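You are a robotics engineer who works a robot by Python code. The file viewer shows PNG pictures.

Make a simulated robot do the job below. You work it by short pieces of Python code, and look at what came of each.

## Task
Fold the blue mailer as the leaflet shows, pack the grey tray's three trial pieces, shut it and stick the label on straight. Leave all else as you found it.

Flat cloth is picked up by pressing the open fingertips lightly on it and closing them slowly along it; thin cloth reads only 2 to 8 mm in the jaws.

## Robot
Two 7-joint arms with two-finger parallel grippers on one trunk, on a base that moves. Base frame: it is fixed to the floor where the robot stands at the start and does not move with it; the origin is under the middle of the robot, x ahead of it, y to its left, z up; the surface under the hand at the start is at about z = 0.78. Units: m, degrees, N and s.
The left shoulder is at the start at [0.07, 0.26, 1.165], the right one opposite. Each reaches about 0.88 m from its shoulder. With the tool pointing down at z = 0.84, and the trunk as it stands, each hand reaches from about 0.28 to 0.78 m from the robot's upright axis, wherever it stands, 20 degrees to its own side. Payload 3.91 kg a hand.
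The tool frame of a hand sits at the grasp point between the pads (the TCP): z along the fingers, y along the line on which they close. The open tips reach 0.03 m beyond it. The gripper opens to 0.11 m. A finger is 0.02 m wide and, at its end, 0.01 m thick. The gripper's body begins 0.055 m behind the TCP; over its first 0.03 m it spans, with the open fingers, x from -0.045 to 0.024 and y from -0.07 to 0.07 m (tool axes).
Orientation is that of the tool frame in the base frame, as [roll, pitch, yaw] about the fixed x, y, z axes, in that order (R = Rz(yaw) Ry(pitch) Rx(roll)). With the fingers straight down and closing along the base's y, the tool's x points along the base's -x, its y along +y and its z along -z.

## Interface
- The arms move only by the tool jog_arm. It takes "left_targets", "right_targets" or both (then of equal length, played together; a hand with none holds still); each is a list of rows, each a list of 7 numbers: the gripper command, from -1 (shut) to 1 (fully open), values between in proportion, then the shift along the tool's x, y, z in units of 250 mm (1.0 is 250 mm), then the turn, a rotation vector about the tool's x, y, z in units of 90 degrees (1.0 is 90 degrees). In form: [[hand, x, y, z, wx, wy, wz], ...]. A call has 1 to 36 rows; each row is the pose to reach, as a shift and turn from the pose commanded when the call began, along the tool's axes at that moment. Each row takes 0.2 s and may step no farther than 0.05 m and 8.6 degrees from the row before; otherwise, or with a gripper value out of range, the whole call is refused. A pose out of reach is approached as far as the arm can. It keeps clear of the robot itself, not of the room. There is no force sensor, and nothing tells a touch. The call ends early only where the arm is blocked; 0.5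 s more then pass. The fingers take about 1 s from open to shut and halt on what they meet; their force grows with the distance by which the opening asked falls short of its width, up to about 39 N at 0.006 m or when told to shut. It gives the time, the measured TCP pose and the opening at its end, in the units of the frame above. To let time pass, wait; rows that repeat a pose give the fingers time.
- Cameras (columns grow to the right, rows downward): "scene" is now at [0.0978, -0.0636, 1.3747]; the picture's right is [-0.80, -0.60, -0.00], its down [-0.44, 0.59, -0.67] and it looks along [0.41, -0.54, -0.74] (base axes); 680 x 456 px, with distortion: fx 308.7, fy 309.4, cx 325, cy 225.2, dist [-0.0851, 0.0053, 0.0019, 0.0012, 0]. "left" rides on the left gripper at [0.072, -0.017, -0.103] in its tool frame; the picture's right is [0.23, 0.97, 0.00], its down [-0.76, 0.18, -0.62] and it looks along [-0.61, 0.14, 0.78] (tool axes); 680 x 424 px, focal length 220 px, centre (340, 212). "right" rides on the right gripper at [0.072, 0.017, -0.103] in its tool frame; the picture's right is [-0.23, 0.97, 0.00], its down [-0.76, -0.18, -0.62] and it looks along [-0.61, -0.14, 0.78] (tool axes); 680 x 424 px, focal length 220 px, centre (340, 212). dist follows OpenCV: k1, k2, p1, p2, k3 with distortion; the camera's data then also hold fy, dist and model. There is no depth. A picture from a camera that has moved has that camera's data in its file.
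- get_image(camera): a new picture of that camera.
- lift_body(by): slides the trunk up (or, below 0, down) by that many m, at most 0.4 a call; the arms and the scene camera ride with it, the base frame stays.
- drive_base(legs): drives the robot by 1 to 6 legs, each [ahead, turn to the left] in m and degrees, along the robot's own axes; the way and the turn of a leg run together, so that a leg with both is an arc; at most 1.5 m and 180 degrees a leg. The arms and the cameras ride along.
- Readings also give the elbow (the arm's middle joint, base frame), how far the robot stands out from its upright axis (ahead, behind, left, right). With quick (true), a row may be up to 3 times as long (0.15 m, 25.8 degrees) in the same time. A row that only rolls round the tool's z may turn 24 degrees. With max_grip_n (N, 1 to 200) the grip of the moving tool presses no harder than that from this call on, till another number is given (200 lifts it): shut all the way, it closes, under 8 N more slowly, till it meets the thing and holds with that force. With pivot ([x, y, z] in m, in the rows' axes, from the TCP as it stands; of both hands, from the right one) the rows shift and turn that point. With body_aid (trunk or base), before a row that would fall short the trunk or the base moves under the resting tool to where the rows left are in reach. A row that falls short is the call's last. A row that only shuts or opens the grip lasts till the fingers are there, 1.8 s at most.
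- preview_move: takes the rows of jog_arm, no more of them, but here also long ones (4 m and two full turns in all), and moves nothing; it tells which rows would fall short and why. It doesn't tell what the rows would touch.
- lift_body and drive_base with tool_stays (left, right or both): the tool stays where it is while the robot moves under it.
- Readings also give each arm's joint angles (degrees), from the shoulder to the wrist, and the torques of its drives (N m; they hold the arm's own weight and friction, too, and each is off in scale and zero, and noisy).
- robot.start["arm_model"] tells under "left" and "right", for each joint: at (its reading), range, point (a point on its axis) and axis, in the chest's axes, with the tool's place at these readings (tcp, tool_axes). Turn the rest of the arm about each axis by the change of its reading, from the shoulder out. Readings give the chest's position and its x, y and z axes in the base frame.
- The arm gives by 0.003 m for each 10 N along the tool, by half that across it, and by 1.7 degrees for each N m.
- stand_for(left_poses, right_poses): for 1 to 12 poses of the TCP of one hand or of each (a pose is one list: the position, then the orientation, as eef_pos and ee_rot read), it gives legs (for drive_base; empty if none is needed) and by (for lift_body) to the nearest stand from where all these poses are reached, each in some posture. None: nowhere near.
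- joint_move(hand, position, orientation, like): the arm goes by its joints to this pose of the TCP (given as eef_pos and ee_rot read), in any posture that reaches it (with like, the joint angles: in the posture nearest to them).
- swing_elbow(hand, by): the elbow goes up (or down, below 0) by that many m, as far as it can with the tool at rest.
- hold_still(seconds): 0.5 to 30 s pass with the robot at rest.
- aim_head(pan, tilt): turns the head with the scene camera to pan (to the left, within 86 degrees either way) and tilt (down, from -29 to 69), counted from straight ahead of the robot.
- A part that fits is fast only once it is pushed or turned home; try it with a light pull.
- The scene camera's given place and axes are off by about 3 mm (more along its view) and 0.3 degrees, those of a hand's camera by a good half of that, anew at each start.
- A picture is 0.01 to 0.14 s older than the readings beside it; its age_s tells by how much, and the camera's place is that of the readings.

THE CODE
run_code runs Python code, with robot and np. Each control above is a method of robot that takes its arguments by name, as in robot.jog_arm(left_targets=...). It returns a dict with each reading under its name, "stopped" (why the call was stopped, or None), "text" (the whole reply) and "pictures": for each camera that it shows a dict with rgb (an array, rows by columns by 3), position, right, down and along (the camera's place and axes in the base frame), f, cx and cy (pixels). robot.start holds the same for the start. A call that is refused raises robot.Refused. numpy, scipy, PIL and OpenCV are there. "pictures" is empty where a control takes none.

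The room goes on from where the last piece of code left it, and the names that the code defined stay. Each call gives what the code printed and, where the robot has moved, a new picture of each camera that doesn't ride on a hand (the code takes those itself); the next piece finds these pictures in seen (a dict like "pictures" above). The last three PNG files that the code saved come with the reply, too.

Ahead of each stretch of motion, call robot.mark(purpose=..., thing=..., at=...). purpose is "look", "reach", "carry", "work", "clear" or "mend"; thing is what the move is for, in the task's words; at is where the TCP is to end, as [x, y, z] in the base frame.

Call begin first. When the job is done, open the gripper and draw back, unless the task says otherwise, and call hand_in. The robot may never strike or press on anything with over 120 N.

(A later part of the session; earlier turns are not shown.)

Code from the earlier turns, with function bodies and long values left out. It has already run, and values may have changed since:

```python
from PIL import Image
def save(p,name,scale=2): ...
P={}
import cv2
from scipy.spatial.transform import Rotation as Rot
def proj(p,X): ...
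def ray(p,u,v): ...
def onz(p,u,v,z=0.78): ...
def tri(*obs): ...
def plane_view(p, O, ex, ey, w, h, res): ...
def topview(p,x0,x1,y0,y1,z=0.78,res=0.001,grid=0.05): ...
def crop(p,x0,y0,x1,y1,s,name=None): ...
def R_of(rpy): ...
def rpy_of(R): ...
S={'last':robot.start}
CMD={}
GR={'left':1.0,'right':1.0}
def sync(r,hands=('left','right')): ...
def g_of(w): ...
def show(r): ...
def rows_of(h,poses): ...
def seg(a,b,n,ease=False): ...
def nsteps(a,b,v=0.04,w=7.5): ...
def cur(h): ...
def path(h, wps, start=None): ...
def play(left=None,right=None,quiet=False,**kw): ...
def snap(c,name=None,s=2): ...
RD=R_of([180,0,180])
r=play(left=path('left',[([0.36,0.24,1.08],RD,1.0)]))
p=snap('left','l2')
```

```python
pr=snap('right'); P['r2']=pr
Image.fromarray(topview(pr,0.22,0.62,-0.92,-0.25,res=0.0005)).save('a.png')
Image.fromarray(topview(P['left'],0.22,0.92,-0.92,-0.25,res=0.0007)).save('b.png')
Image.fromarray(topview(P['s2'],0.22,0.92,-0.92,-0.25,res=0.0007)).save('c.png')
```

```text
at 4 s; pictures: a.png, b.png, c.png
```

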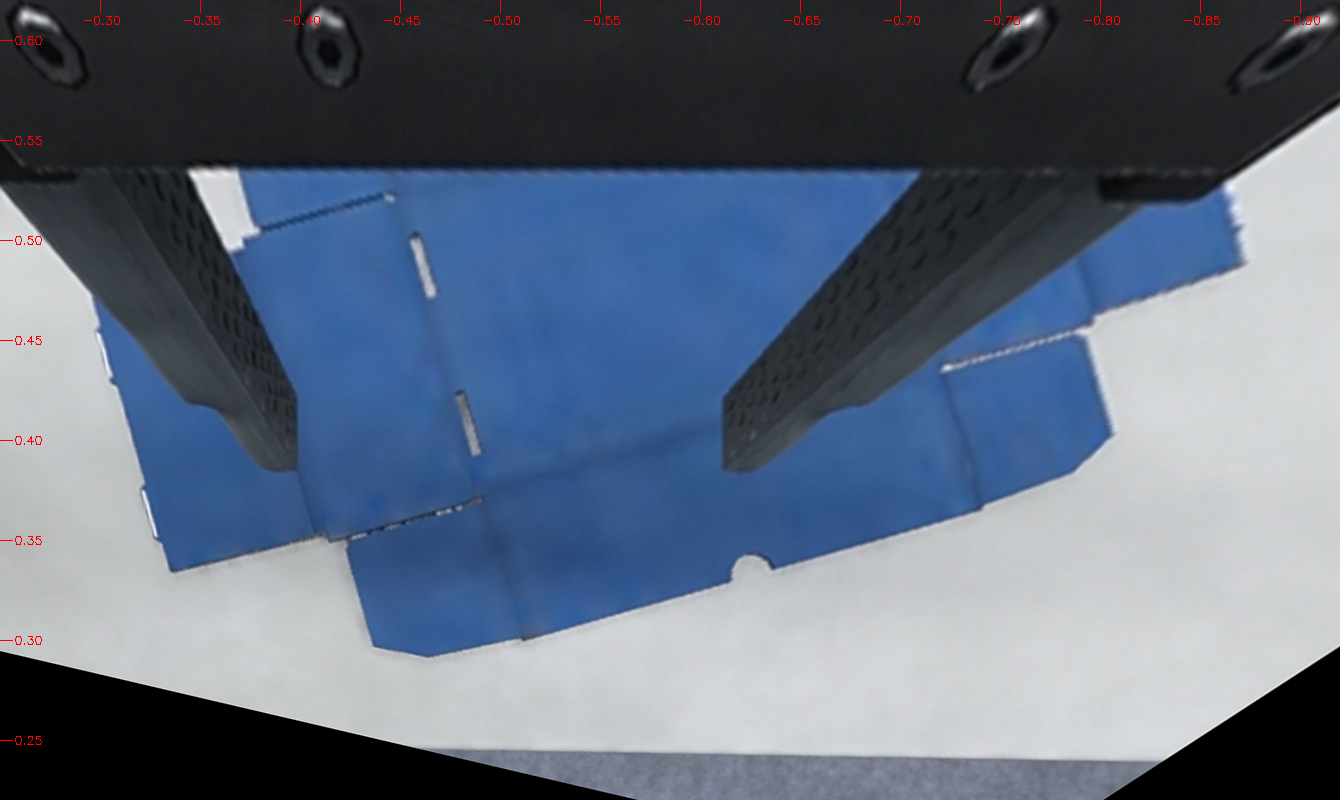

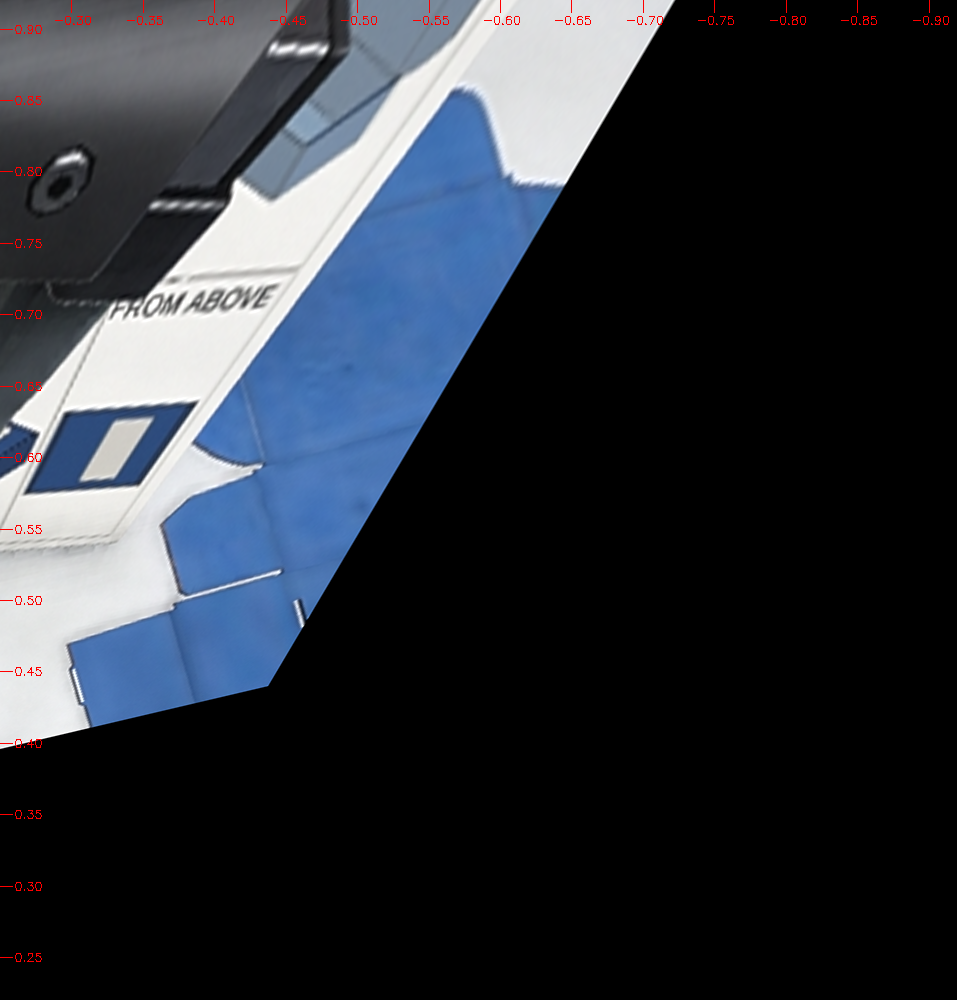

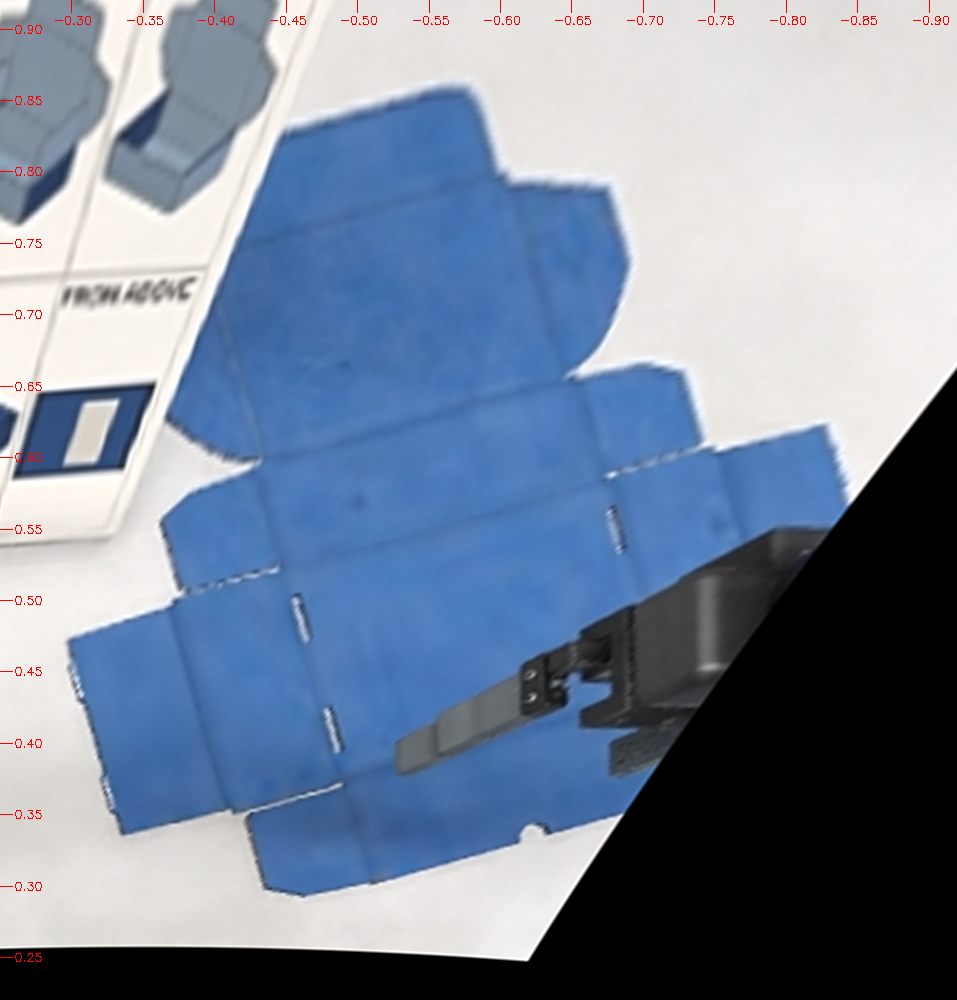

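```python
print('leaflet TR',tri((P['left'],2.5,353.5),(P['s2'],504,176.5),(P['scene'],171,133)))
print('leaflet BR',tri((P['left'],135,114.5),(P['s2'],487.5,309.5),(P['scene'],245.5,243.5)))
print('leaflet BL',tri((P['left'],408.5,155.5),(P['s2'],302,309.5),(P['scene'],96,391)))
for n,uv in dict(tfl=(56,396),tbl=(202,177),tbr=(638,208)).items(): print(n,onz(P['s2'],*uv))
for n,uv in dict(tbr=(292,96),tfr=(457,159)).items(): print(n,onz(P['scene'],*uv))
robot.mark(purpose="look", thing="way to the blue mailer", at=[0.339,-0.49,0.926])
r=robot.aim_head(pan=-86, tilt=45); S['last']=r
p=snap('scene','s3')
crop(P['r2'],200,160,290,240,10,'a.png')
```

```text
leaflet TR (array([ 0.6944718 , -0.31884673,  1.04294718]), [array([ 0.11, -0.73]), array([ 0.21, -0.27]), array([-0.27,  0.14])])
leaflet BR (array([ 0.53984588, -0.32516221,  0.78743251]), [array([-1.29,  0.98]), array([-0.6 ,  0.85]), array([-0.02, -0.04])])
leaflet BL (array([0.50446822, 0.08705384, 0.7948744 ]), [array([-0.08,  0.82]), array([0.97, 0.7 ]), array([-1.06,  0.86])])
tfl [0.26707117 0.54284133 0.78      ]
tbl [1.02405311 0.53070281 0.78      ]
tbr [ 0.98719084 -1.00894294  0.78      ]
tbr [ 0.99457253 -1.01511559  0.78      ]
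tfr [ 0.25323626 -0.99780572  0.78      ]
at 6 s; pictures: scene, s3.png, a.png
```

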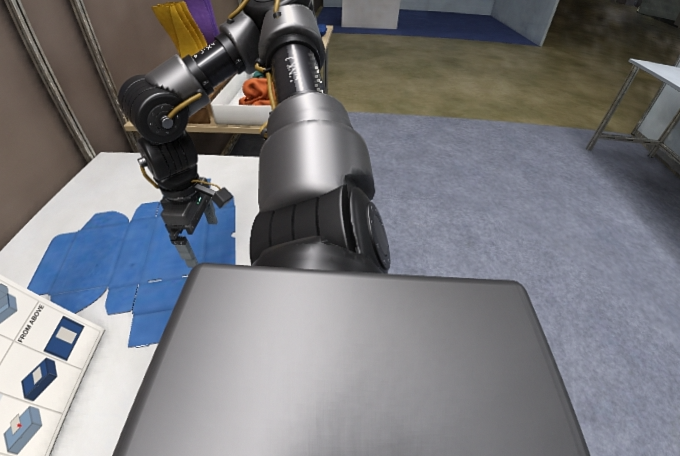

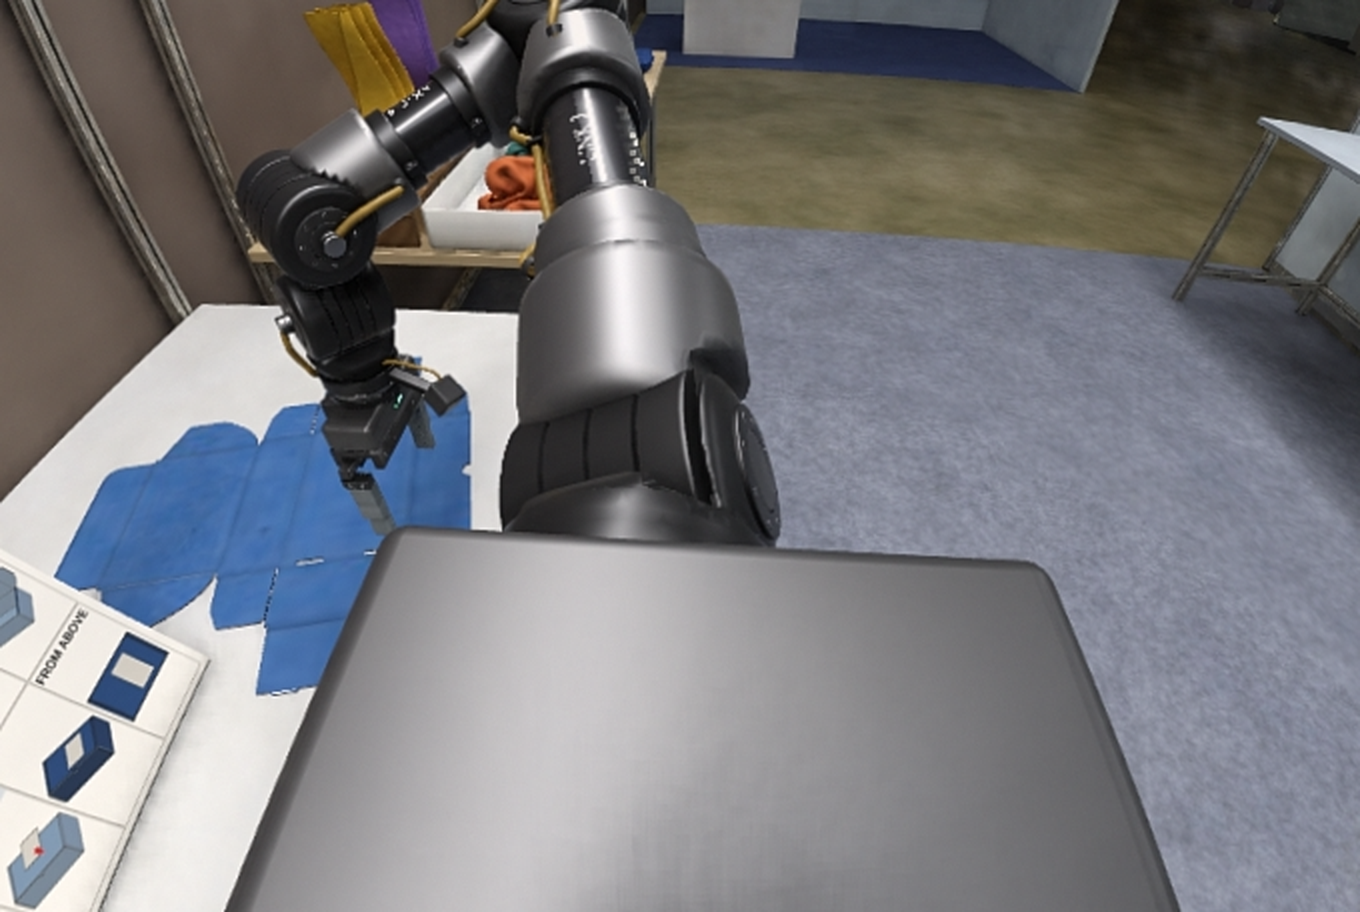

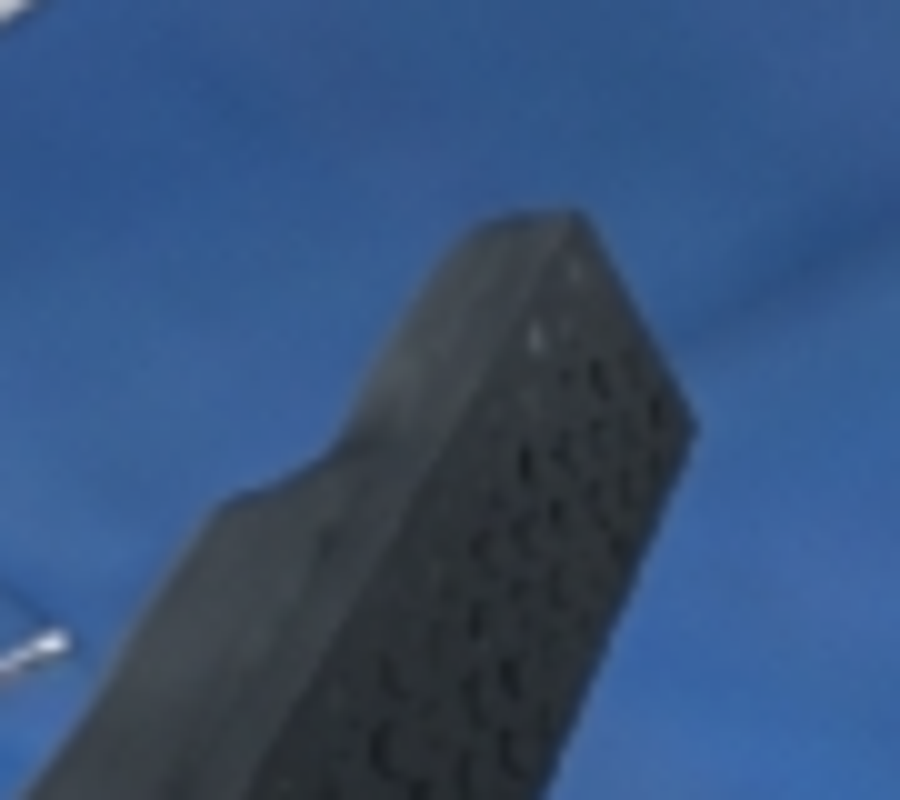

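```python
for z in (0.75,0.85,0.95):
    print(z,[np.round(onz(P['s3'],u,v,z),2) for u,v in [(126,126),(262,131),(332,26)]], np.round(onz(P['scene'],319,80,z),2), np.round(onz(P['scene'],475,134,z),2))
print(tri((P['s3'],126,126),(P['scene'],319,80)))
print(tri((P['s3'],212,105),(P['scene'],401,87)))
print(tri((P['s3'],153,6),(P['r2'],5,390)))
AM=robot.start['arm_model']
def fk(h,q):
    m=AM[h]; R=np.eye(3); t=np.zeros(3); pts=[];axs=[]
    for i in range(7):
        a=np.array(m['axis'][i]); a/=np.linalg.norm(a); p=np.array(m['point'][i])
        pts.append(R@p+t); axs.append(R@a)
        Ri=Rot.from_rotvec(a*np.radians(q[i]-m['at'][i])).as_matrix()
        t=R@(p-Ri@p)+t; R=R@Ri
    return R@np.array(m['tcp'])+t, R@np.array(m['tool_axes']).T, np.array(pts), np.array(axs)
for h in ('left','right'):
    r=S['last']; p,R,pts,axs=fk(h,r[h+'_joint angles']); print(h,p+r['chest position'],r[h+'_eef_pos'],np.round(rpy_of(R),1))
    p,R,pts,axs=fk(h,[0]*7); print(np.round(p,3),np.round(R,2),np.round(pts,3),np.round(axs,2))
def ik(h,p,R,q0,it=60,pull=0.0,qn=None):
    lo,hi=np.array(AM[h]['range']).T; q=np.array(q0,float)
    for k in range(it):
        pc,Rc,pts,axs=fk(h,q)
        e=np.r_[p-pc,0.25*Rot.from_matrix(R@Rc.T).as_rotvec()]
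        if np.linalg.norm(e)<2e-4 and (pull==0 or k>25): break
        J=np.vstack([np.cross(axs,pc-pts).T,0.25*axs.T])
        free=np.ones(7,bool)
        for _ in range(4):
            Jf=J*free; Ji=Jf.T@np.linalg.inv(Jf@Jf.T+1e-4*np.eye(6))
            dq=Ji@e
            if pull and k<25:
                x=(q-(lo+hi)/2)/((hi-lo)/2); dq+=(np.eye(7)-Ji@Jf)@(-pull*x**5*free)
            dq=np.degrees(dq); dq*=min(1,20/(np.abs(dq).max()+1e-9))
            bad=((q+dq<lo)|(q+dq>hi))&free&((q<=lo+1e-6)|(q>=hi-1e-6))
            if not bad.any(): break
            free&=~bad
        q=np.clip(q+dq,lo,hi)
    return q,np.linalg.norm(e)
def Rz(a): return Rot.from_euler('z',a,degrees=True).as_matrix()
def Ry(a): return Rot.from_euler('y',a,degrees=True).as_matrix()
def Rx(a): return Rot.from_euler('x',a,degrees=True).as_matrix()
for pos in ([0.36,0.05,-0.355],[0.5,0.05,-0.355],[0.5,0.27,-0.355],[0.65,0.18,-0.355]):
    q=np.array(S['last']['left_joint angles']); print(pos)
    for yaw in (0,90,180,270):
        best=None
        for q0 in ([145,35,-122,139,-59,31,-170+yaw],[-24,100,-12,129,-67,6,-137+yaw],[60,70,-70,110,-40,20,-150+yaw]):
            q,e=ik('left',np.array(pos),Rz(yaw)@RD,q0,pull=0.3)
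            print('  ',yaw,np.round(q),round(e,4),np.round(fk('left',q)[2][3],2))
```

```text
0.75 [array([ 1.06, -1.29,  0.75]), array([ 0.41, -1.25,  0.75]), array([ 0.22, -3.28,  0.75])] [ 1.05 -1.28  0.75] [ 0.26 -1.25  0.75]
0.85 [array([ 0.9 , -1.1 ,  0.85]), array([ 0.35, -1.07,  0.85]), array([ 0.19, -2.77,  0.85])] [ 0.9  -1.08  0.85] [ 0.24 -1.06  0.85]
0.95 [array([ 0.74, -0.9 ,  0.95]), array([ 0.29, -0.88,  0.95]), array([ 0.17, -2.26,  0.95])] [ 0.75 -0.89  0.95] [ 0.21 -0.87  0.95]
(array([ 1.08076815, -1.316371  ,  0.73305523]), [array([0.15, 0.37]), array([ 0.05, -0.36])])
(array([ 0.57798746, -1.20116141,  0.87485264]), [array([-0.24,  2.44]), array([ 1.22, -2.27])])
(array([-0.66286666,  1.27839053,  1.43387632]), [array([  5.51, -37.37]), array([ 42.67, -27.72])])
left [0.36035158 0.2404302  1.08100453] [0.3604, 0.2402, 1.079] [-180.   -0.  180.]
[ 0.07   0.26  -0.878] [[-1.  0.  0.]
 [ 0.  1. -0.]
 [-0. -0. -1.]] [[ 0.07   0.188  0.   ]
 [ 0.07   0.26  -0.   ]
 [ 0.07   0.26  -0.114]
 [ 0.101  0.26  -0.378]
 [ 0.07   0.26  -0.611]
 [ 0.07   0.26  -0.688]
 [ 0.07   0.26  -0.743]] [[ 0. -1.  0.]
 [ 1. -0.  0.]
 [-0.  0.  1.]
 [-0. -1.  0.]
 [ 1. -0.  0.]
 [-0. -1.  0.]
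 [-0.  0.  1.]]
right [ 0.33829364 -0.48797156  0.92836573] [0.3382, -0.4889, 0.9285] [ 1.8e+02 -1.0e-01  1.8e+02]
[ 0.07  -0.26  -0.878] [[-1. -0.  0.]
 [-0.  1. -0.]
 [-0. -0. -1.]] [[ 0.07  -0.188  0.   ]
 [ 0.07  -0.26   0.   ]
 [ 0.07  -0.26  -0.113]
 [ 0.101 -0.26  -0.378]
 [ 0.07  -0.26  -0.61 ]
 [ 0.07  -0.26  -0.688]
 [ 0.07  -0.26  -0.743]] [[ 0. -1.  0.]
 [-1. -0. -0.]
 [ 0. -0. -1.]
 [ 0. -1.  0.]
 [-1. -0. -0.]
 [ 0. -1.  0.]
 [ 0. -0. -1.]]
[0.36, 0.05, -0.355]
   0 [  95.    1. -117.  120.  -64.   -9. -154.] 0.0 [0.45 0.24 0.02]
   0 [ -66.  147.   48.  139.  -37.   -8. -172.] 0.1686 [0.38 0.45 0.12]
   0 [  95.    1. -117.  120.  -64.   -9. -154.] 0.0 [0.45 0.24 0.02]
   90 [  93.    2. -115.  120.  -66.   -9.  -64.] 0.0 [0.45 0.24 0.01]
   90 [-66. 147.  53. 144. -45. -18. -82.] 0.1774 [0.38 0.45 0.12]
   90 [  93.    2. -115.  120.  -66.   -9.  -64.] 0.0 [0.45 0.24 0.01]
   180 [  93.    2. -115.  120.  -66.   -9.   26.] 0.0 [0.45 0.24 0.01]
   180 [-66. 147.  53. 144. -45. -18.   8.] 0.1774 [0.38 0.45 0.12]
   180 [  93.    2. -115.  120.  -66.   -9.   26.] 0.0 [0.45 0.24 0.01]
   270 [  93.    2. -115.  120.  -67.   -9.  116.] 0.0 [0.45 0.24 0.01]
   270 [-66. 147.  53. 144. -45. -18.  98.] 0.1774 [0.38 0.45 0.12]
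   270 [  93.    2. -115.  120.  -67.   -9.  116.] 0.0 [0.45 0.24 0.01]
[0.5, 0.05, -0.355]
   0 [ 106.   -5. -138.   95.  -40.   12. -172.] 0.0 [0.44 0.21 0.08]
   0 [ -66.  147.   58.  121.  -47.    9. -172.] 0.1949 [0.38 0.44 0.12]
   0 [ 106.   -5. -138.   95.  -40.   12. -172.] 0.0 [0.44 0.21 0.08]
   90 [  93.    4. -114.   91.  -66.    2.  -93.] 0.0 [0.45 0.26 0.01]
   90 [-66. 147.  54. 128. -44. -11. -95.] 0.191 [0.38 0.45 0.12]
   90 [  93.    4. -114.   91.  -66.    2.  -93.] 0.0 [0.45 0.26 0.  ]
   180 [  92.    4. -113.   91.  -67.    2.   -4.] 0.0 [0.45 0.26 0.  ]
   180 [-66. 147.  54. 128. -44. -11.  -5.] 0.191 [0.38 0.45 0.12]
   180 [  92.    4. -113.   91.  -67.    2.   -4.] 0.0 [0.45 0.26 0.  ]
   270 [  92.    4. -113.   91.  -67.    2.   86.] 0.0 [0.45 0.26 0.  ]
   270 [-66. 147.  54. 128. -44. -11.  85.] 0.1909 [0.38 0.45 0.12]
   270 [  92.    4. -113.   91.  -67.    2.   86.] 0.0 [0.45 0.26 0.  ]
[0.5, 0.27, -0.355]
   0 [ 110.   16. -147.  114.  -43.   -4. -172.] 0.0663 [0.42 0.35 0.1 ]
   0 [ -66.  147.   41.  125.  -50.   -9. -172.] 0.1038 [0.38 0.45 0.11]
   0 [ 110.   16. -147.  114.  -43.   -4. -172.] 0.0663 [0.42 0.35 0.1 ]
   90 [  93.   36. -114.  103.  -68.   -3. -113.] 0.0 [0.39 0.46 0.  ]
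   90 [ -66.  147.   33.  113.  -37.    2. -109.] 0.0483 [0.38 0.45 0.11]
   90 [  93.   36. -114.  103.  -68.   -3. -113.] 0.0 [0.39 0.46 0.  ]
   180 [  92.   36. -113.  103.  -68.   -3.  -24.] 0.0 [ 0.39  0.46 -0.  ]
   180 [-66. 147.  32. 113. -37.   2. -19.] 0.0483 [0.38 0.45 0.11]
   180 [  92.   36. -113.  103.  -69.   -3.  -24.] 0.0 [ 0.39  0.46 -0.  ]
   270 [  92.   36. -113.  103.  -68.   -3.   66.] 0.0 [ 0.39  0.46 -0.  ]
   270 [-66. 147.  32. 113. -37.   2.  71.] 0.0483 [0.38 0.45 0.11]
   270 [  92.   36. -113.  103.  -69.   -3.   66.] 0.0 [ 0.39  0.46 -0.  ]
[0.65, 0.18, -0.355]
   0 [ 106.    3. -147.   82.  -36.   15. -172.] 0.0901 [0.44 0.26 0.08]
   0 [ -66.  147.   53.  105.  -51.   10. -172.] 0.1993 [0.38 0.45 0.12]
   0 [ 106.    3. -147.   82.  -36.   15. -172.] 0.0901 [0.44 0.26 0.08]
   90 [  91.    8. -121.   54.  -65.   19. -130.] 0.0 [ 0.45  0.28 -0.01]
   90 [ -66.  147.   41.  103.  -35.    6. -112.] 0.1533 [0.38 0.45 0.11]
   90 [  91.    8. -121.   53.  -65.   18. -131.] 0.0 [ 0.45  0.29 -0.01]
   180 [  89.    8. -114.   51.  -70.   14.  -45.] 0.0 [ 0.45  0.29 -0.02]
   180 [-66. 147.  41. 103. -35.   6. -22.] 0.1533 [0.38 0.45 0.11]
   180 [  89.    8. -113.   51.  -71.   14.  -45.] 0.0 [ 0.45  0.29 -0.02]
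   270 [  89.    8. -114.   51.  -70.   14.   45.] 0.0 [ 0.45  0.29 -0.02]
   270 [-66. 147.  41. 103. -35.   6.  68.] 0.1533 [0.38 0.45 0.11]
   270 [  89.    8. -113.   51.  -71.   14.   45.] 0.0 [ 0.45  0.29 -0.02]
at 6 s; pictures: none, as the robot has not moved
```

```python
def Rc(c): return Rz(c-180)@RD     # tool down, camera side at azimuth c
r=S['last']; ch=np.array(r['chest position'])
q0=np.array(r['right_joint angles'])
for tgt in ([0.33,-0.32,1.02],[0.36,-0.30,1.0]):
  for qs in ([92,45,-113,120,-68,-5,60],[70,60,-90,120,-68,-5,60],[40,75,-55,120,-68,-5,60]):
    q,e=ik('right',np.array(tgt)-ch,Rc(-90),qs,pull=0.05); print(tgt,np.round(q),e,np.round(fk('right',q)[2][3]+ch,2))
    print(np.round(np.array([fk('right',q0+(q-q0)*t)[0]+ch for t in np.linspace(0,1,7)]).T,2))
def simdrive(x,y,h,legs):
    out=[]
    for d,a in legs:
        for i in range(50):
            hm=np.radians(h+a/100); x+=d/50*np.cos(hm); y+=d/50*np.sin(hm); h+=a/50
        out.append((round(x,3),round(y,3),round(h,1)))
    return out
print(simdrive(0,0,-0.2,[[-0.157,90],[-0.74,0],[0.17,-74.5]]))
print(simdrive(0,0,-0.2,[[-0.2,70],[-0.80,0],[0.0,-0],[0.3,-54.5]]))
```

```text
[0.33, -0.32, 1.02] [ 151.   42. -147.  144.  -52.   20.   86.] 0.01175575963343032 [ 0.23 -0.5   1.41]
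[[ 0.34  0.31  0.32  0.34  0.34  0.34  0.34]
 [-0.49 -0.46 -0.38 -0.28 -0.23 -0.25 -0.32]
 [ 0.93  0.91  0.9   0.91  0.94  0.97  1.02]]
[0.33, -0.32, 1.02] [ 151.   42. -147.  144.  -52.   20.   86.] 0.011755759633430266 [ 0.23 -0.5   1.41]
[[ 0.34  0.31  0.32  0.34  0.34  0.34  0.34]
 [-0.49 -0.46 -0.38 -0.28 -0.23 -0.25 -0.32]
 [ 0.93  0.91  0.9   0.91  0.94  0.97  1.02]]
[0.33, -0.32, 1.02] [ 151.   42. -147.  144.  -52.   20.   86.] 0.01175575963343027 [ 0.23 -0.5   1.41]
[[ 0.34  0.31  0.32  0.34  0.34  0.34  0.34]
 [-0.49 -0.46 -0.38 -0.28 -0.23 -0.25 -0.32]
 [ 0.93  0.91  0.9   0.91  0.94  0.97  1.02]]
[0.36, -0.3, 1.0] [ 125.   49. -111.  143.  -76.   18.   92.] 1.470471978089062e-07 [ 0.3  -0.53  1.31]
[[ 0.34  0.31  0.31  0.33  0.34  0.35  0.36]
 [-0.49 -0.47 -0.42 -0.34 -0.29 -0.27 -0.3 ]
 [ 0.93  0.92  0.9   0.9   0.93  0.96  1.  ]]
[0.36, -0.3, 1.0] [ 123.   50. -109.  143.  -77.   18.   92.] 1.4963545510776883e-07 [ 0.3  -0.53  1.3 ]
[[ 0.34  0.31  0.31  0.33  0.34  0.35  0.36]
 [-0.49 -0.48 -0.42 -0.35 -0.29 -0.27 -0.3 ]
 [ 0.93  0.92  0.9   0.9   0.93  0.96  1.  ]]
[0.36, -0.3, 1.0] [ 123.   50. -109.  143.  -77.   18.   92.] 1.4971243045662922e-07 [ 0.3  -0.53  1.3 ]
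[[ 0.34  0.31  0.31  0.33  0.34  0.35  0.36]
 [-0.49 -0.48 -0.42 -0.35 -0.29 -0.27 -0.3 ]
 [ 0.93  0.92  0.9   0.9   0.93  0.96  1.  ]]
[(np.float64(-0.1), np.float64(-0.1), 89.8), (np.float64(-0.103), np.float64(-0.84), 89.8), (np.float64(-0.007), np.float64(-0.714), 15.3)]
[(np.float64(-0.154), np.float64(-0.107), 69.8), (np.float64(-0.43), np.float64(-0.858), 69.8), (np.float64(-0.43), np.float64(-0.858), 69.8), (np.float64(-0.218), np.float64(-0.663), 15.3)]
at 6 s; pictures: none, as the robot has not moved
```

```python
def after(r):
    S['last']=r; sync(r); show(r); return r
robot.mark(purpose="reach", thing="blue mailer", at=[0.445,-0.915,1.04])
r=after(robot.lift_body(by=0.08))
ch=np.array(r['chest position'])
tgt=np.array([0.39,-0.31,1.04])
q,e=ik('right',tgt-ch,Rc(-90),[92,45,-113,120,-68,-5,60],pull=0.05); print(np.round(q),e)
r=after(robot.joint_move(hand='right',position=tgt.tolist(),orientation=rpy_of(Rc(-90)).tolist(),like=q.tolist()))
r=after(robot.drive_base(legs=[[-0.157,-89.8],[0.742,0],[0.14,105.3]]))
r=robot.aim_head(pan=0,tilt=52); S['last']=r
p=snap('scene','s4')
```

```text
t 7.5 stopped None
  left [0.3618, 0.2397, 1.1595] [179.9, -0.1, -180.0] w 0.11 err mm [0. 0. 0.] deg [0. 0. 0.]
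     q [145.5, 35.4, -121.8, 138.9, -59.3, 31.5, -170.4] tq [17.28, -7.27, 5.63, -4.16, 0.04, 0.25, 0.14] elb [0.2693, 0.4546, 1.4984]
  right [0.3391, -0.4893, 1.0075] [-180.0, -0.1, 180.0] w 0.1098 err mm [0. 0. 0.] deg [0. 0. 0.]
     q [-24.4, 111.0, 12.0, 128.9, -67.4, 6.5, 136.9] tq [11.3, 11.18, 6.89, -0.28, 0.04, -0.05, 0.03] elb [0.1563, -0.6097, 1.3599]
  base [-0.0005, 0.0009, -0.2] chest [0.0015, -0.0001, 1.2426] out [0.409, 0.284, 0.536, 0.693]
[ 118.   49. -114.  137.  -76.   11.   85.] 9.489626712353125e-08
t 12.8 stopped None
  left [0.3619, 0.2398, 1.1597] [-180.0, 0.0, -180.0] w 0.11 err mm [0. 0. 0.] deg [0. 0. 0.]
     q [145.0, 35.4, -121.8, 139.2, -59.3, 30.9, -170.3] tq [17.2, -6.28, 6.52, -3.84, -0.01, 0.29, 0.18] elb [0.2698, 0.4564, 1.4996]
  right [0.3901, -0.3108, 1.0394] [-179.9, 0.1, -89.9] w 0.1098 err mm [0. 0. 0.] deg [0. 0. 0.]
     q [117.6, 49.3, -114.6, 136.2, -75.1, 10.0, 84.3] tq [18.67, -3.02, 6.87, -1.53, 0.16, -0.08, 0.01] elb [0.3156, -0.5281, 1.3608]
  base [-0.0005, 0.0009, -0.2] chest [-0.0003, -0.0001, 1.2464] out [0.46, 0.284, 0.536, 0.605]
t 25.6 stopped None
  left [0.2526, -0.4063, 1.1589] [180.0, 0.0, -166.6] w 0.11 err mm [0. 0. 0.] deg [0. 0. 0.]
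     q [144.9, 35.5, -121.7, 139.1, -59.4, 30.9, -170.3] tq [16.61, -6.18, 5.66, -4.05, -0.03, -0.01, 0.12] elb [0.11, -0.214, 1.501]
  right [0.4081, -0.9354, 1.0393] [180.0, 0.1, -76.4] w 0.1098 err mm [0. 0. 0.] deg [0. 0. 0.]
     q [117.5, 49.3, -114.4, 136.2, -75.2, 10.0, 84.4] tq [18.28, -4.16, 7.25, -1.39, 0.15, -0.28, -0.03] elb [0.386, -1.1651, 1.3595]
  base [-0.0446, -0.7253, 13.4] chest [-0.0447, -0.7233, 1.2461] out [0.46, 0.284, 0.537, 0.604]
at 28 s; pictures: scene, s4.png
```

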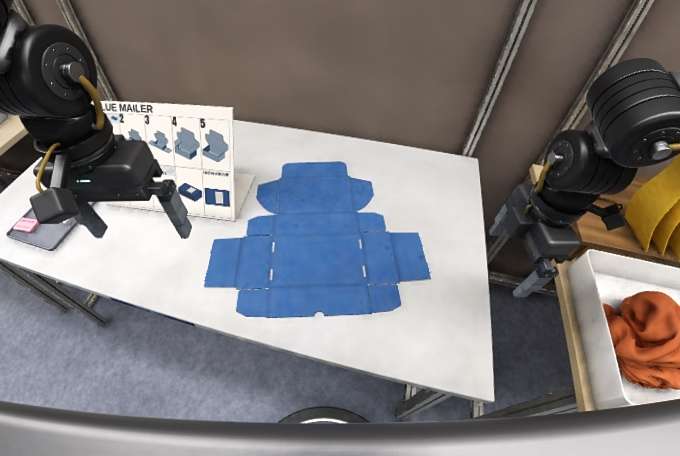

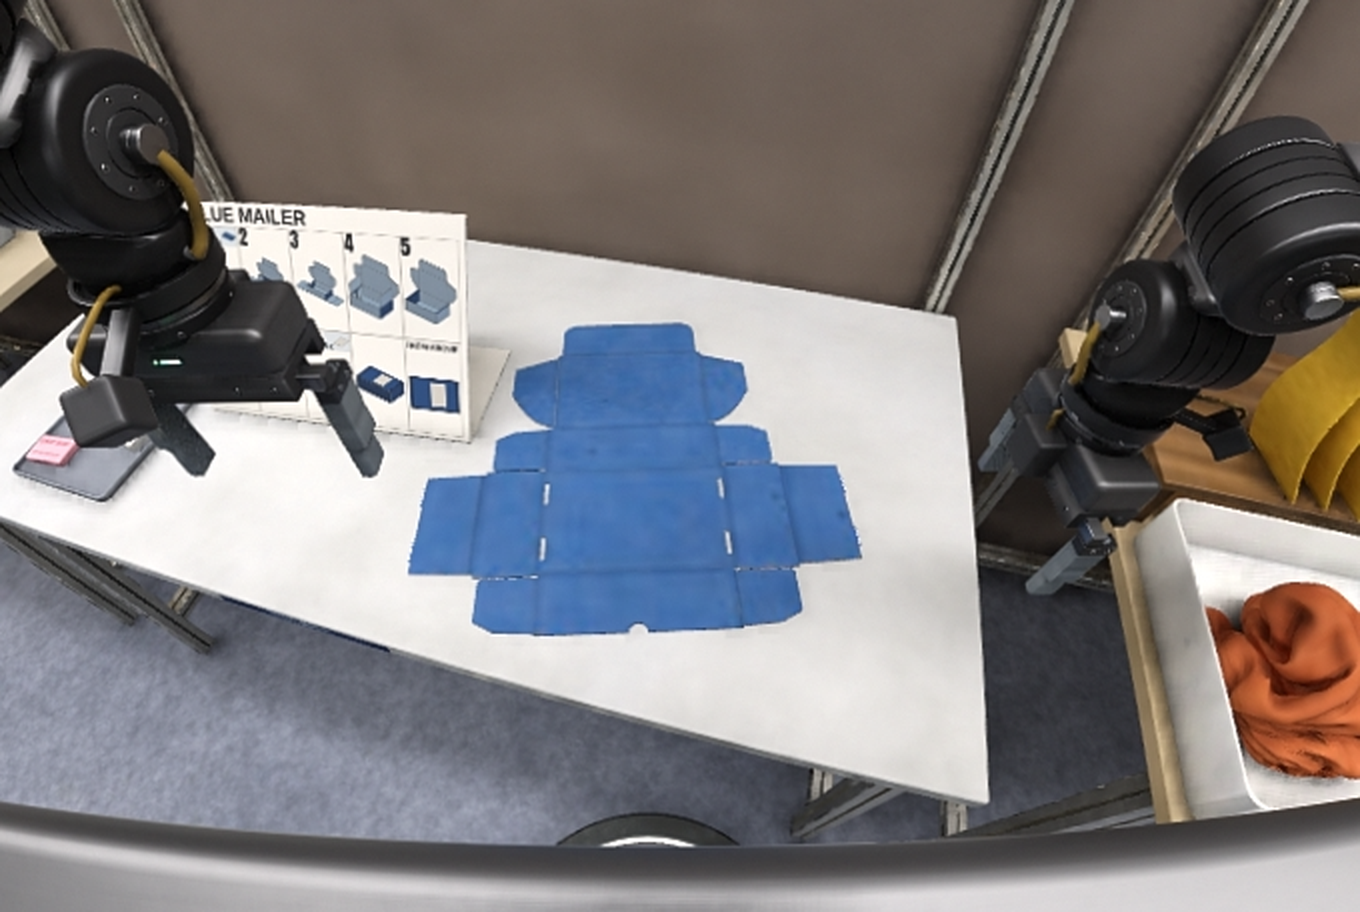

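```python
ZT=0.78
BOX={'o':np.array([0.4785,-0.5835,ZT]),'psi':15.5}
def B(u,v,z=0): return BOX['o']+Rz(BOX['psi'])@np.array([u,v,z],float)
def toB(X): return Rz(-BOX['psi'])@(np.asarray(X,float)-BOX['o'])
def RB(c): return Rc(c+BOX['psi'])
def boxview(p,u0,u1,v0,v1,z=0.001,res=0.0005,grid=0.02,lines=False):
    Rb=Rz(BOX['psi'])
    im=plane_view(p,B(u1,v1,z),-Rb[:,1],-Rb[:,0],v1-v0,u1-u0,res).copy()
    for x in np.arange(np.ceil(u0/grid)*grid,u1,grid):
        r=int(round((u1-x)/res)); cv2.line(im,(0,r),(12,r),(255,0,0),1); cv2.putText(im,'%d'%round(x*1000),(14,r+4),0,0.4,(255,0,0),1)
    for y in np.arange(np.ceil(v0/grid)*grid,v1,grid):
        c=int(round((v1-y)/res)); cv2.line(im,(c,0),(c,12),(255,0,0),1); cv2.putText(im,'%d'%round(y*1000),(c-14,24),0,0.35,(255,0,0),1)
    return im
Image.fromarray(boxview(P['s4'],-0.18,0.40,-0.30,0.30)).save('a.png')
Image.fromarray(boxview(P['r2'],-0.18,0.12,-0.30,0.30)).save('b.png')
pl=snap('left'); P['l4']=pl
Image.fromarray(boxview(pl,-0.18,0.40,-0.30,0.30)).save('c.png')
```

```text
at 28 s; pictures: a.png, b.png, c.png
```

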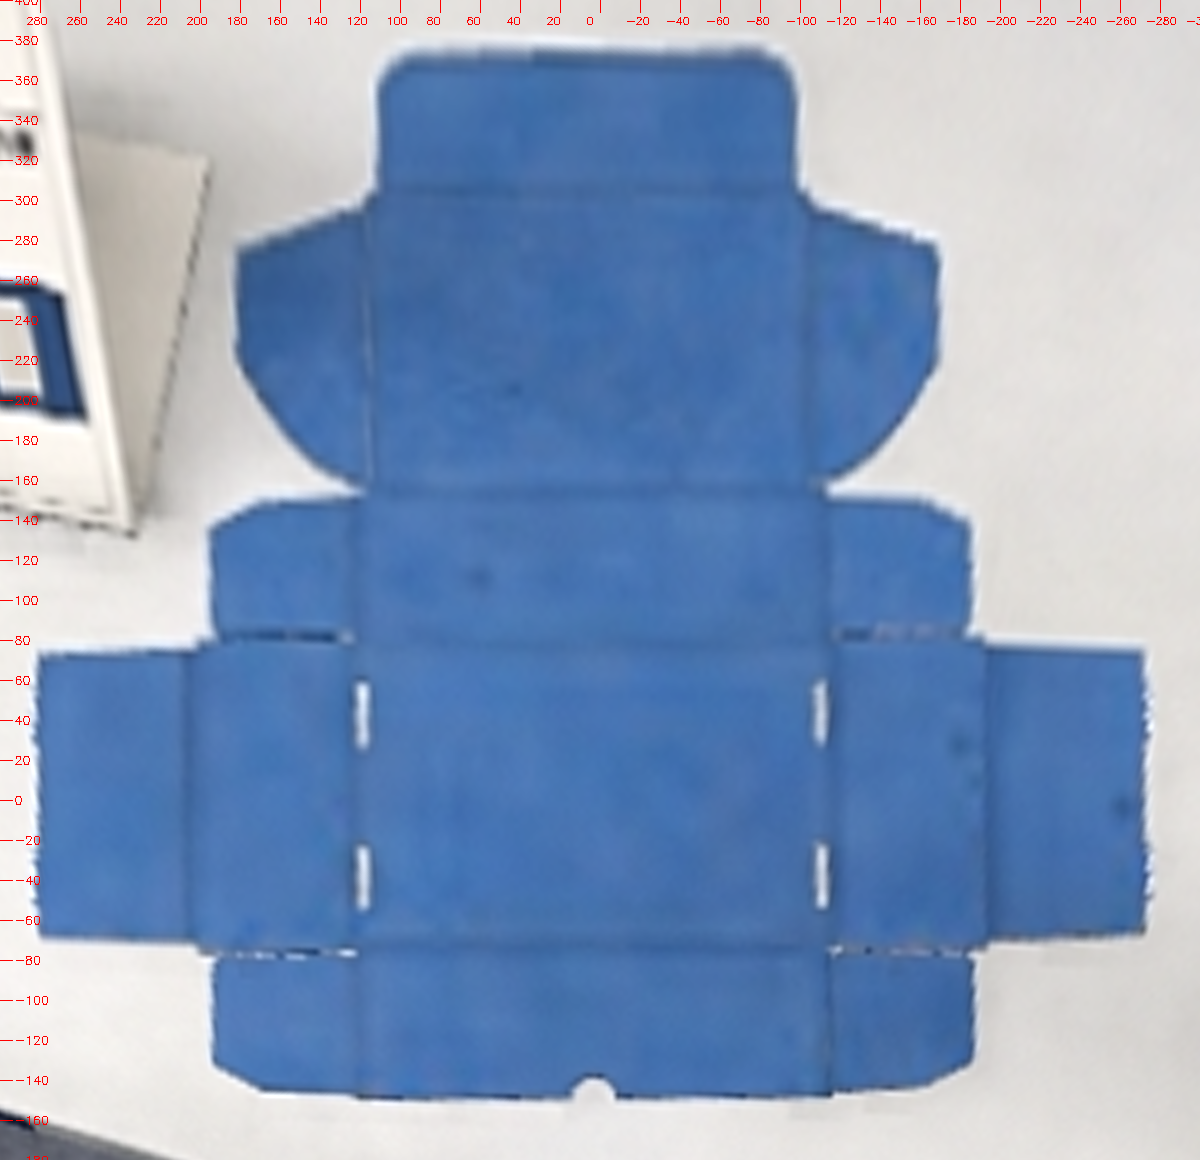

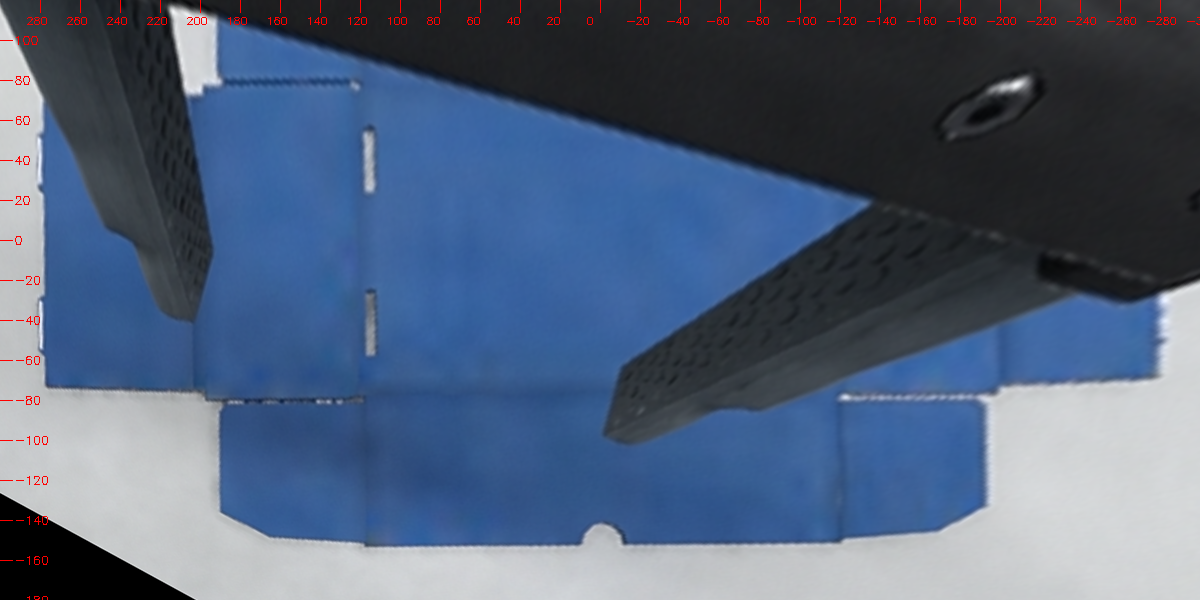

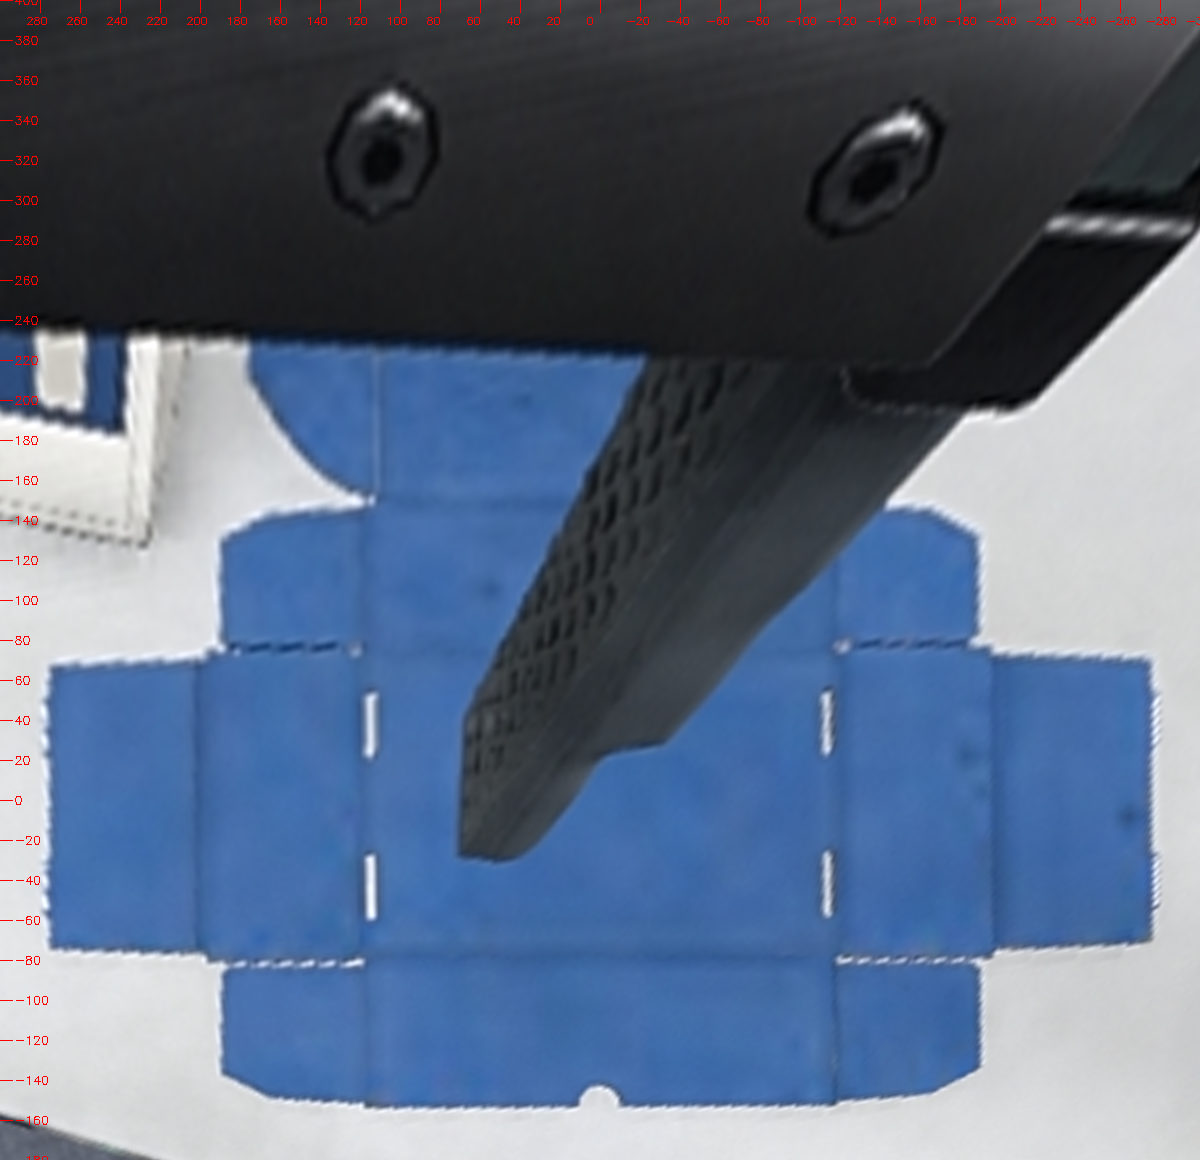

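```python
def chest(r=None):
    r=r or S['last']; return np.array(r['chest position']),np.array(r['chest axes']).T
def ikw(h,p,R,q0=None,pull=0.05):
    c,Rch=chest(); q0=S['last'][h+'_joint angles'] if q0 is None else q0
    return ik(h,Rch.T@(np.asarray(p)-c),Rch.T@R,q0,pull=pull)
def fkw(h,q):
    c,Rch=chest(); p,R,pts,ax=fk(h,q); return c+Rch@p,Rch@R,c+pts@Rch.T
def jpath(h,q):
    q0=np.array(S['last'][h+'_joint angles'])
    print(np.round(np.array([toB(fkw(h,q0+(q-q0)*t)[0]) for t in np.linspace(0,1,7)]).T,3))
print(chest())
qL,e=ikw('left',B(-0.003,0.255,0.09),RB(90),[92,36,-113,103,-68,-3,66]); print(np.round(qL),e); jpath('left',qL)
print(ikw('left',B(-0.003,0.255,0.03),RB(90),qL))
for u,z in ((-0.11,0.03),(-0.05,0.1),(0.04,0.07)):
    q,e=ikw('right',B(u,0.05,z),RB(-90)); print(np.round(q),e,np.round(toB(fkw('right',q)[2][3]),2))
print(np.round(toB([0.694,-0.319,1.043]),3),np.round(toB([0.54,-0.325,0.787]),3),np.round(toB([0.505,0.087,0.79]),3))
```

```text
(array([-0.0446, -0.7237,  1.2461]), array([[ 9.728e-01, -2.315e-01,  2.000e-04],
       [ 2.315e-01,  9.728e-01,  0.000e+00],
       [-1.000e-04,  1.000e-04,  1.000e+00]]))
[  89.   33. -112.   94.  -67.   -2.   62.] 2.1537182797014465e-08
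[[-0.172 -0.127 -0.085 -0.049 -0.022 -0.005 -0.003]
 [ 0.232  0.215  0.205  0.205  0.213  0.23   0.255]
 [ 0.379  0.353  0.317  0.272  0.218  0.156  0.09 ]]
(array([  80.80655084,   31.77322864, -110.70216638,   86.92610326,
        -64.08910654,   -6.4815354 ,   57.21495889]), np.float64(2.1138184472054393e-08))
[  80.  -12. -114.   80.  -67.   -6.   91.] 8.877319814483796e-08 [-0.12 -0.16  0.39]
[  90.  -13. -114.   74.  -67.    6.   86.] 1.5455288151242173e-07 [-0.11 -0.16  0.45]
[  85.  -23. -129.   39.  -61.   25.   68.] 0.0023731237755358616 [-0.14 -0.1   0.42]
[0.278 0.197 0.263] [0.128 0.233 0.007] [0.205 0.639 0.01 ]
at 28 s; pictures: none, as the robot has not moved
```

```python
def mark(purpose,thing,at): robot.mark(purpose=purpose,thing=thing,at=[round(float(x),3) for x in at])
def jmove(h,p,R,q):
    r=robot.joint_move(hand=h,position=list(map(float,p)),orientation=rpy_of(R).tolist(),like=list(map(float,q)))
    S['last']=r; CMD[h]=(np.array(p,float),R); show(r); return r
def showB(r=None):
    r=r or S['last']
    for h in ('left','right'):
        p=np.array(r[h+'_eef_pos']); R=R_of(r[h+'_ee_rot'])
        print('  B',h,'tcp',np.round(toB(p)*1000,1),'tip',np.round(toB(p+0.03*R[:,2])*1000,1),'errB',np.round(Rz(-BOX['psi'])@(p-CMD[h][0])*1000,1),'w',r[h+'_width'])
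mark("reach","blue mailer",B(0,0.255,0.03))
r=jmove('left',B(-0.001,0.255,0.09),RB(90),qL); showB()
r=play(left=path('left',[(B(-0.001,0.255,0.042),None,None,0.03),(B(-0.001,0.255,0.026),None,None,0.008)])); showB()
p=snap('left','l5')
```

```text
t 32.5 stopped None
  left [0.4094, -0.3381, 0.8702] [179.9, -0.1, 105.7] w 0.11 err mm [ 0.  -0.1  0.2] deg [ 0.1 -0.1  0.2]
     q [87.6, 33.7, -109.6, 93.4, -69.2, -3.3, 61.6] tq [28.14, -0.14, 8.98, -0.09, -0.18, 0.15, 0.15] elb [0.2453, -0.1982, 1.2184]
  right [0.4082, -0.9358, 1.0392] [180.0, 0.1, -76.5] w 0.1098 err mm [ 0.1 -0.4 -0.1] deg [ 0.   0.  -0.1]
     q [117.6, 49.3, -114.3, 136.2, -75.2, 10.2, 84.4] tq [18.63, -3.88, 6.91, -1.33, 0.07, -0.18, -0.14] elb [0.3871, -1.165, 1.3597]
  base [-0.0446, -0.7253, 13.4] chest [-0.042, -0.7244, 1.2462] out [0.6, 0.284, 0.524, 0.605]
  B left tcp [ -1.  254.9  90.2] tip [ -1.  255.   60.2] errB [-0.  -0.1  0.2] w 0.11
  B right tcp [-161.9 -320.7  259.2] tip [-161.9 -320.6  229.2] errB [-0.  -0.4 -0.1] w 0.1098
t 33.7 stopped None
  left [0.4107, -0.3368, 0.8141] [-180.0, -0.2, 105.5] w 0.1099 err mm [1.3 1.2 8.1] deg [0.2 0.1 0. ]
     q [81.1, 31.6, -110.8, 86.4, -64.4, -6.1, 56.9] tq [19.51, -1.08, 4.6, 0.55, 1.05, 0.11, 0.22] elb [0.2474, -0.2099, 1.1822]
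  right [0.407, -0.9349, 1.0389] [-179.9, 0.1, -76.4] w 0.1098 err mm [-1.1  0.5 -0.4] deg [ 0.  -0.1 -0. ]
     q [117.5, 49.3, -114.4, 136.2, -75.2, 10.1, 84.4] tq [17.85, -3.79, 6.98, -0.94, 0.12, -0.08, -0.06] elb [0.3845, -1.1668, 1.3586]
  base [-0.0446, -0.7253, 13.4] chest [-0.0443, -0.7254, 1.2465] out [0.601, 0.284, 0.514, 0.605]
  B left tcp [  0.6 255.8  34.1] tip [  0.6 256.    4.1] errB [1.6 0.8 8.1] w 0.1099
  B right tcp [-162.8 -319.5  258.9] tip [-162.8 -319.5  228.9] errB [-0.9  0.8 -0.4] w 0.1098
at 34 s; pictures: scene, l5.png
```

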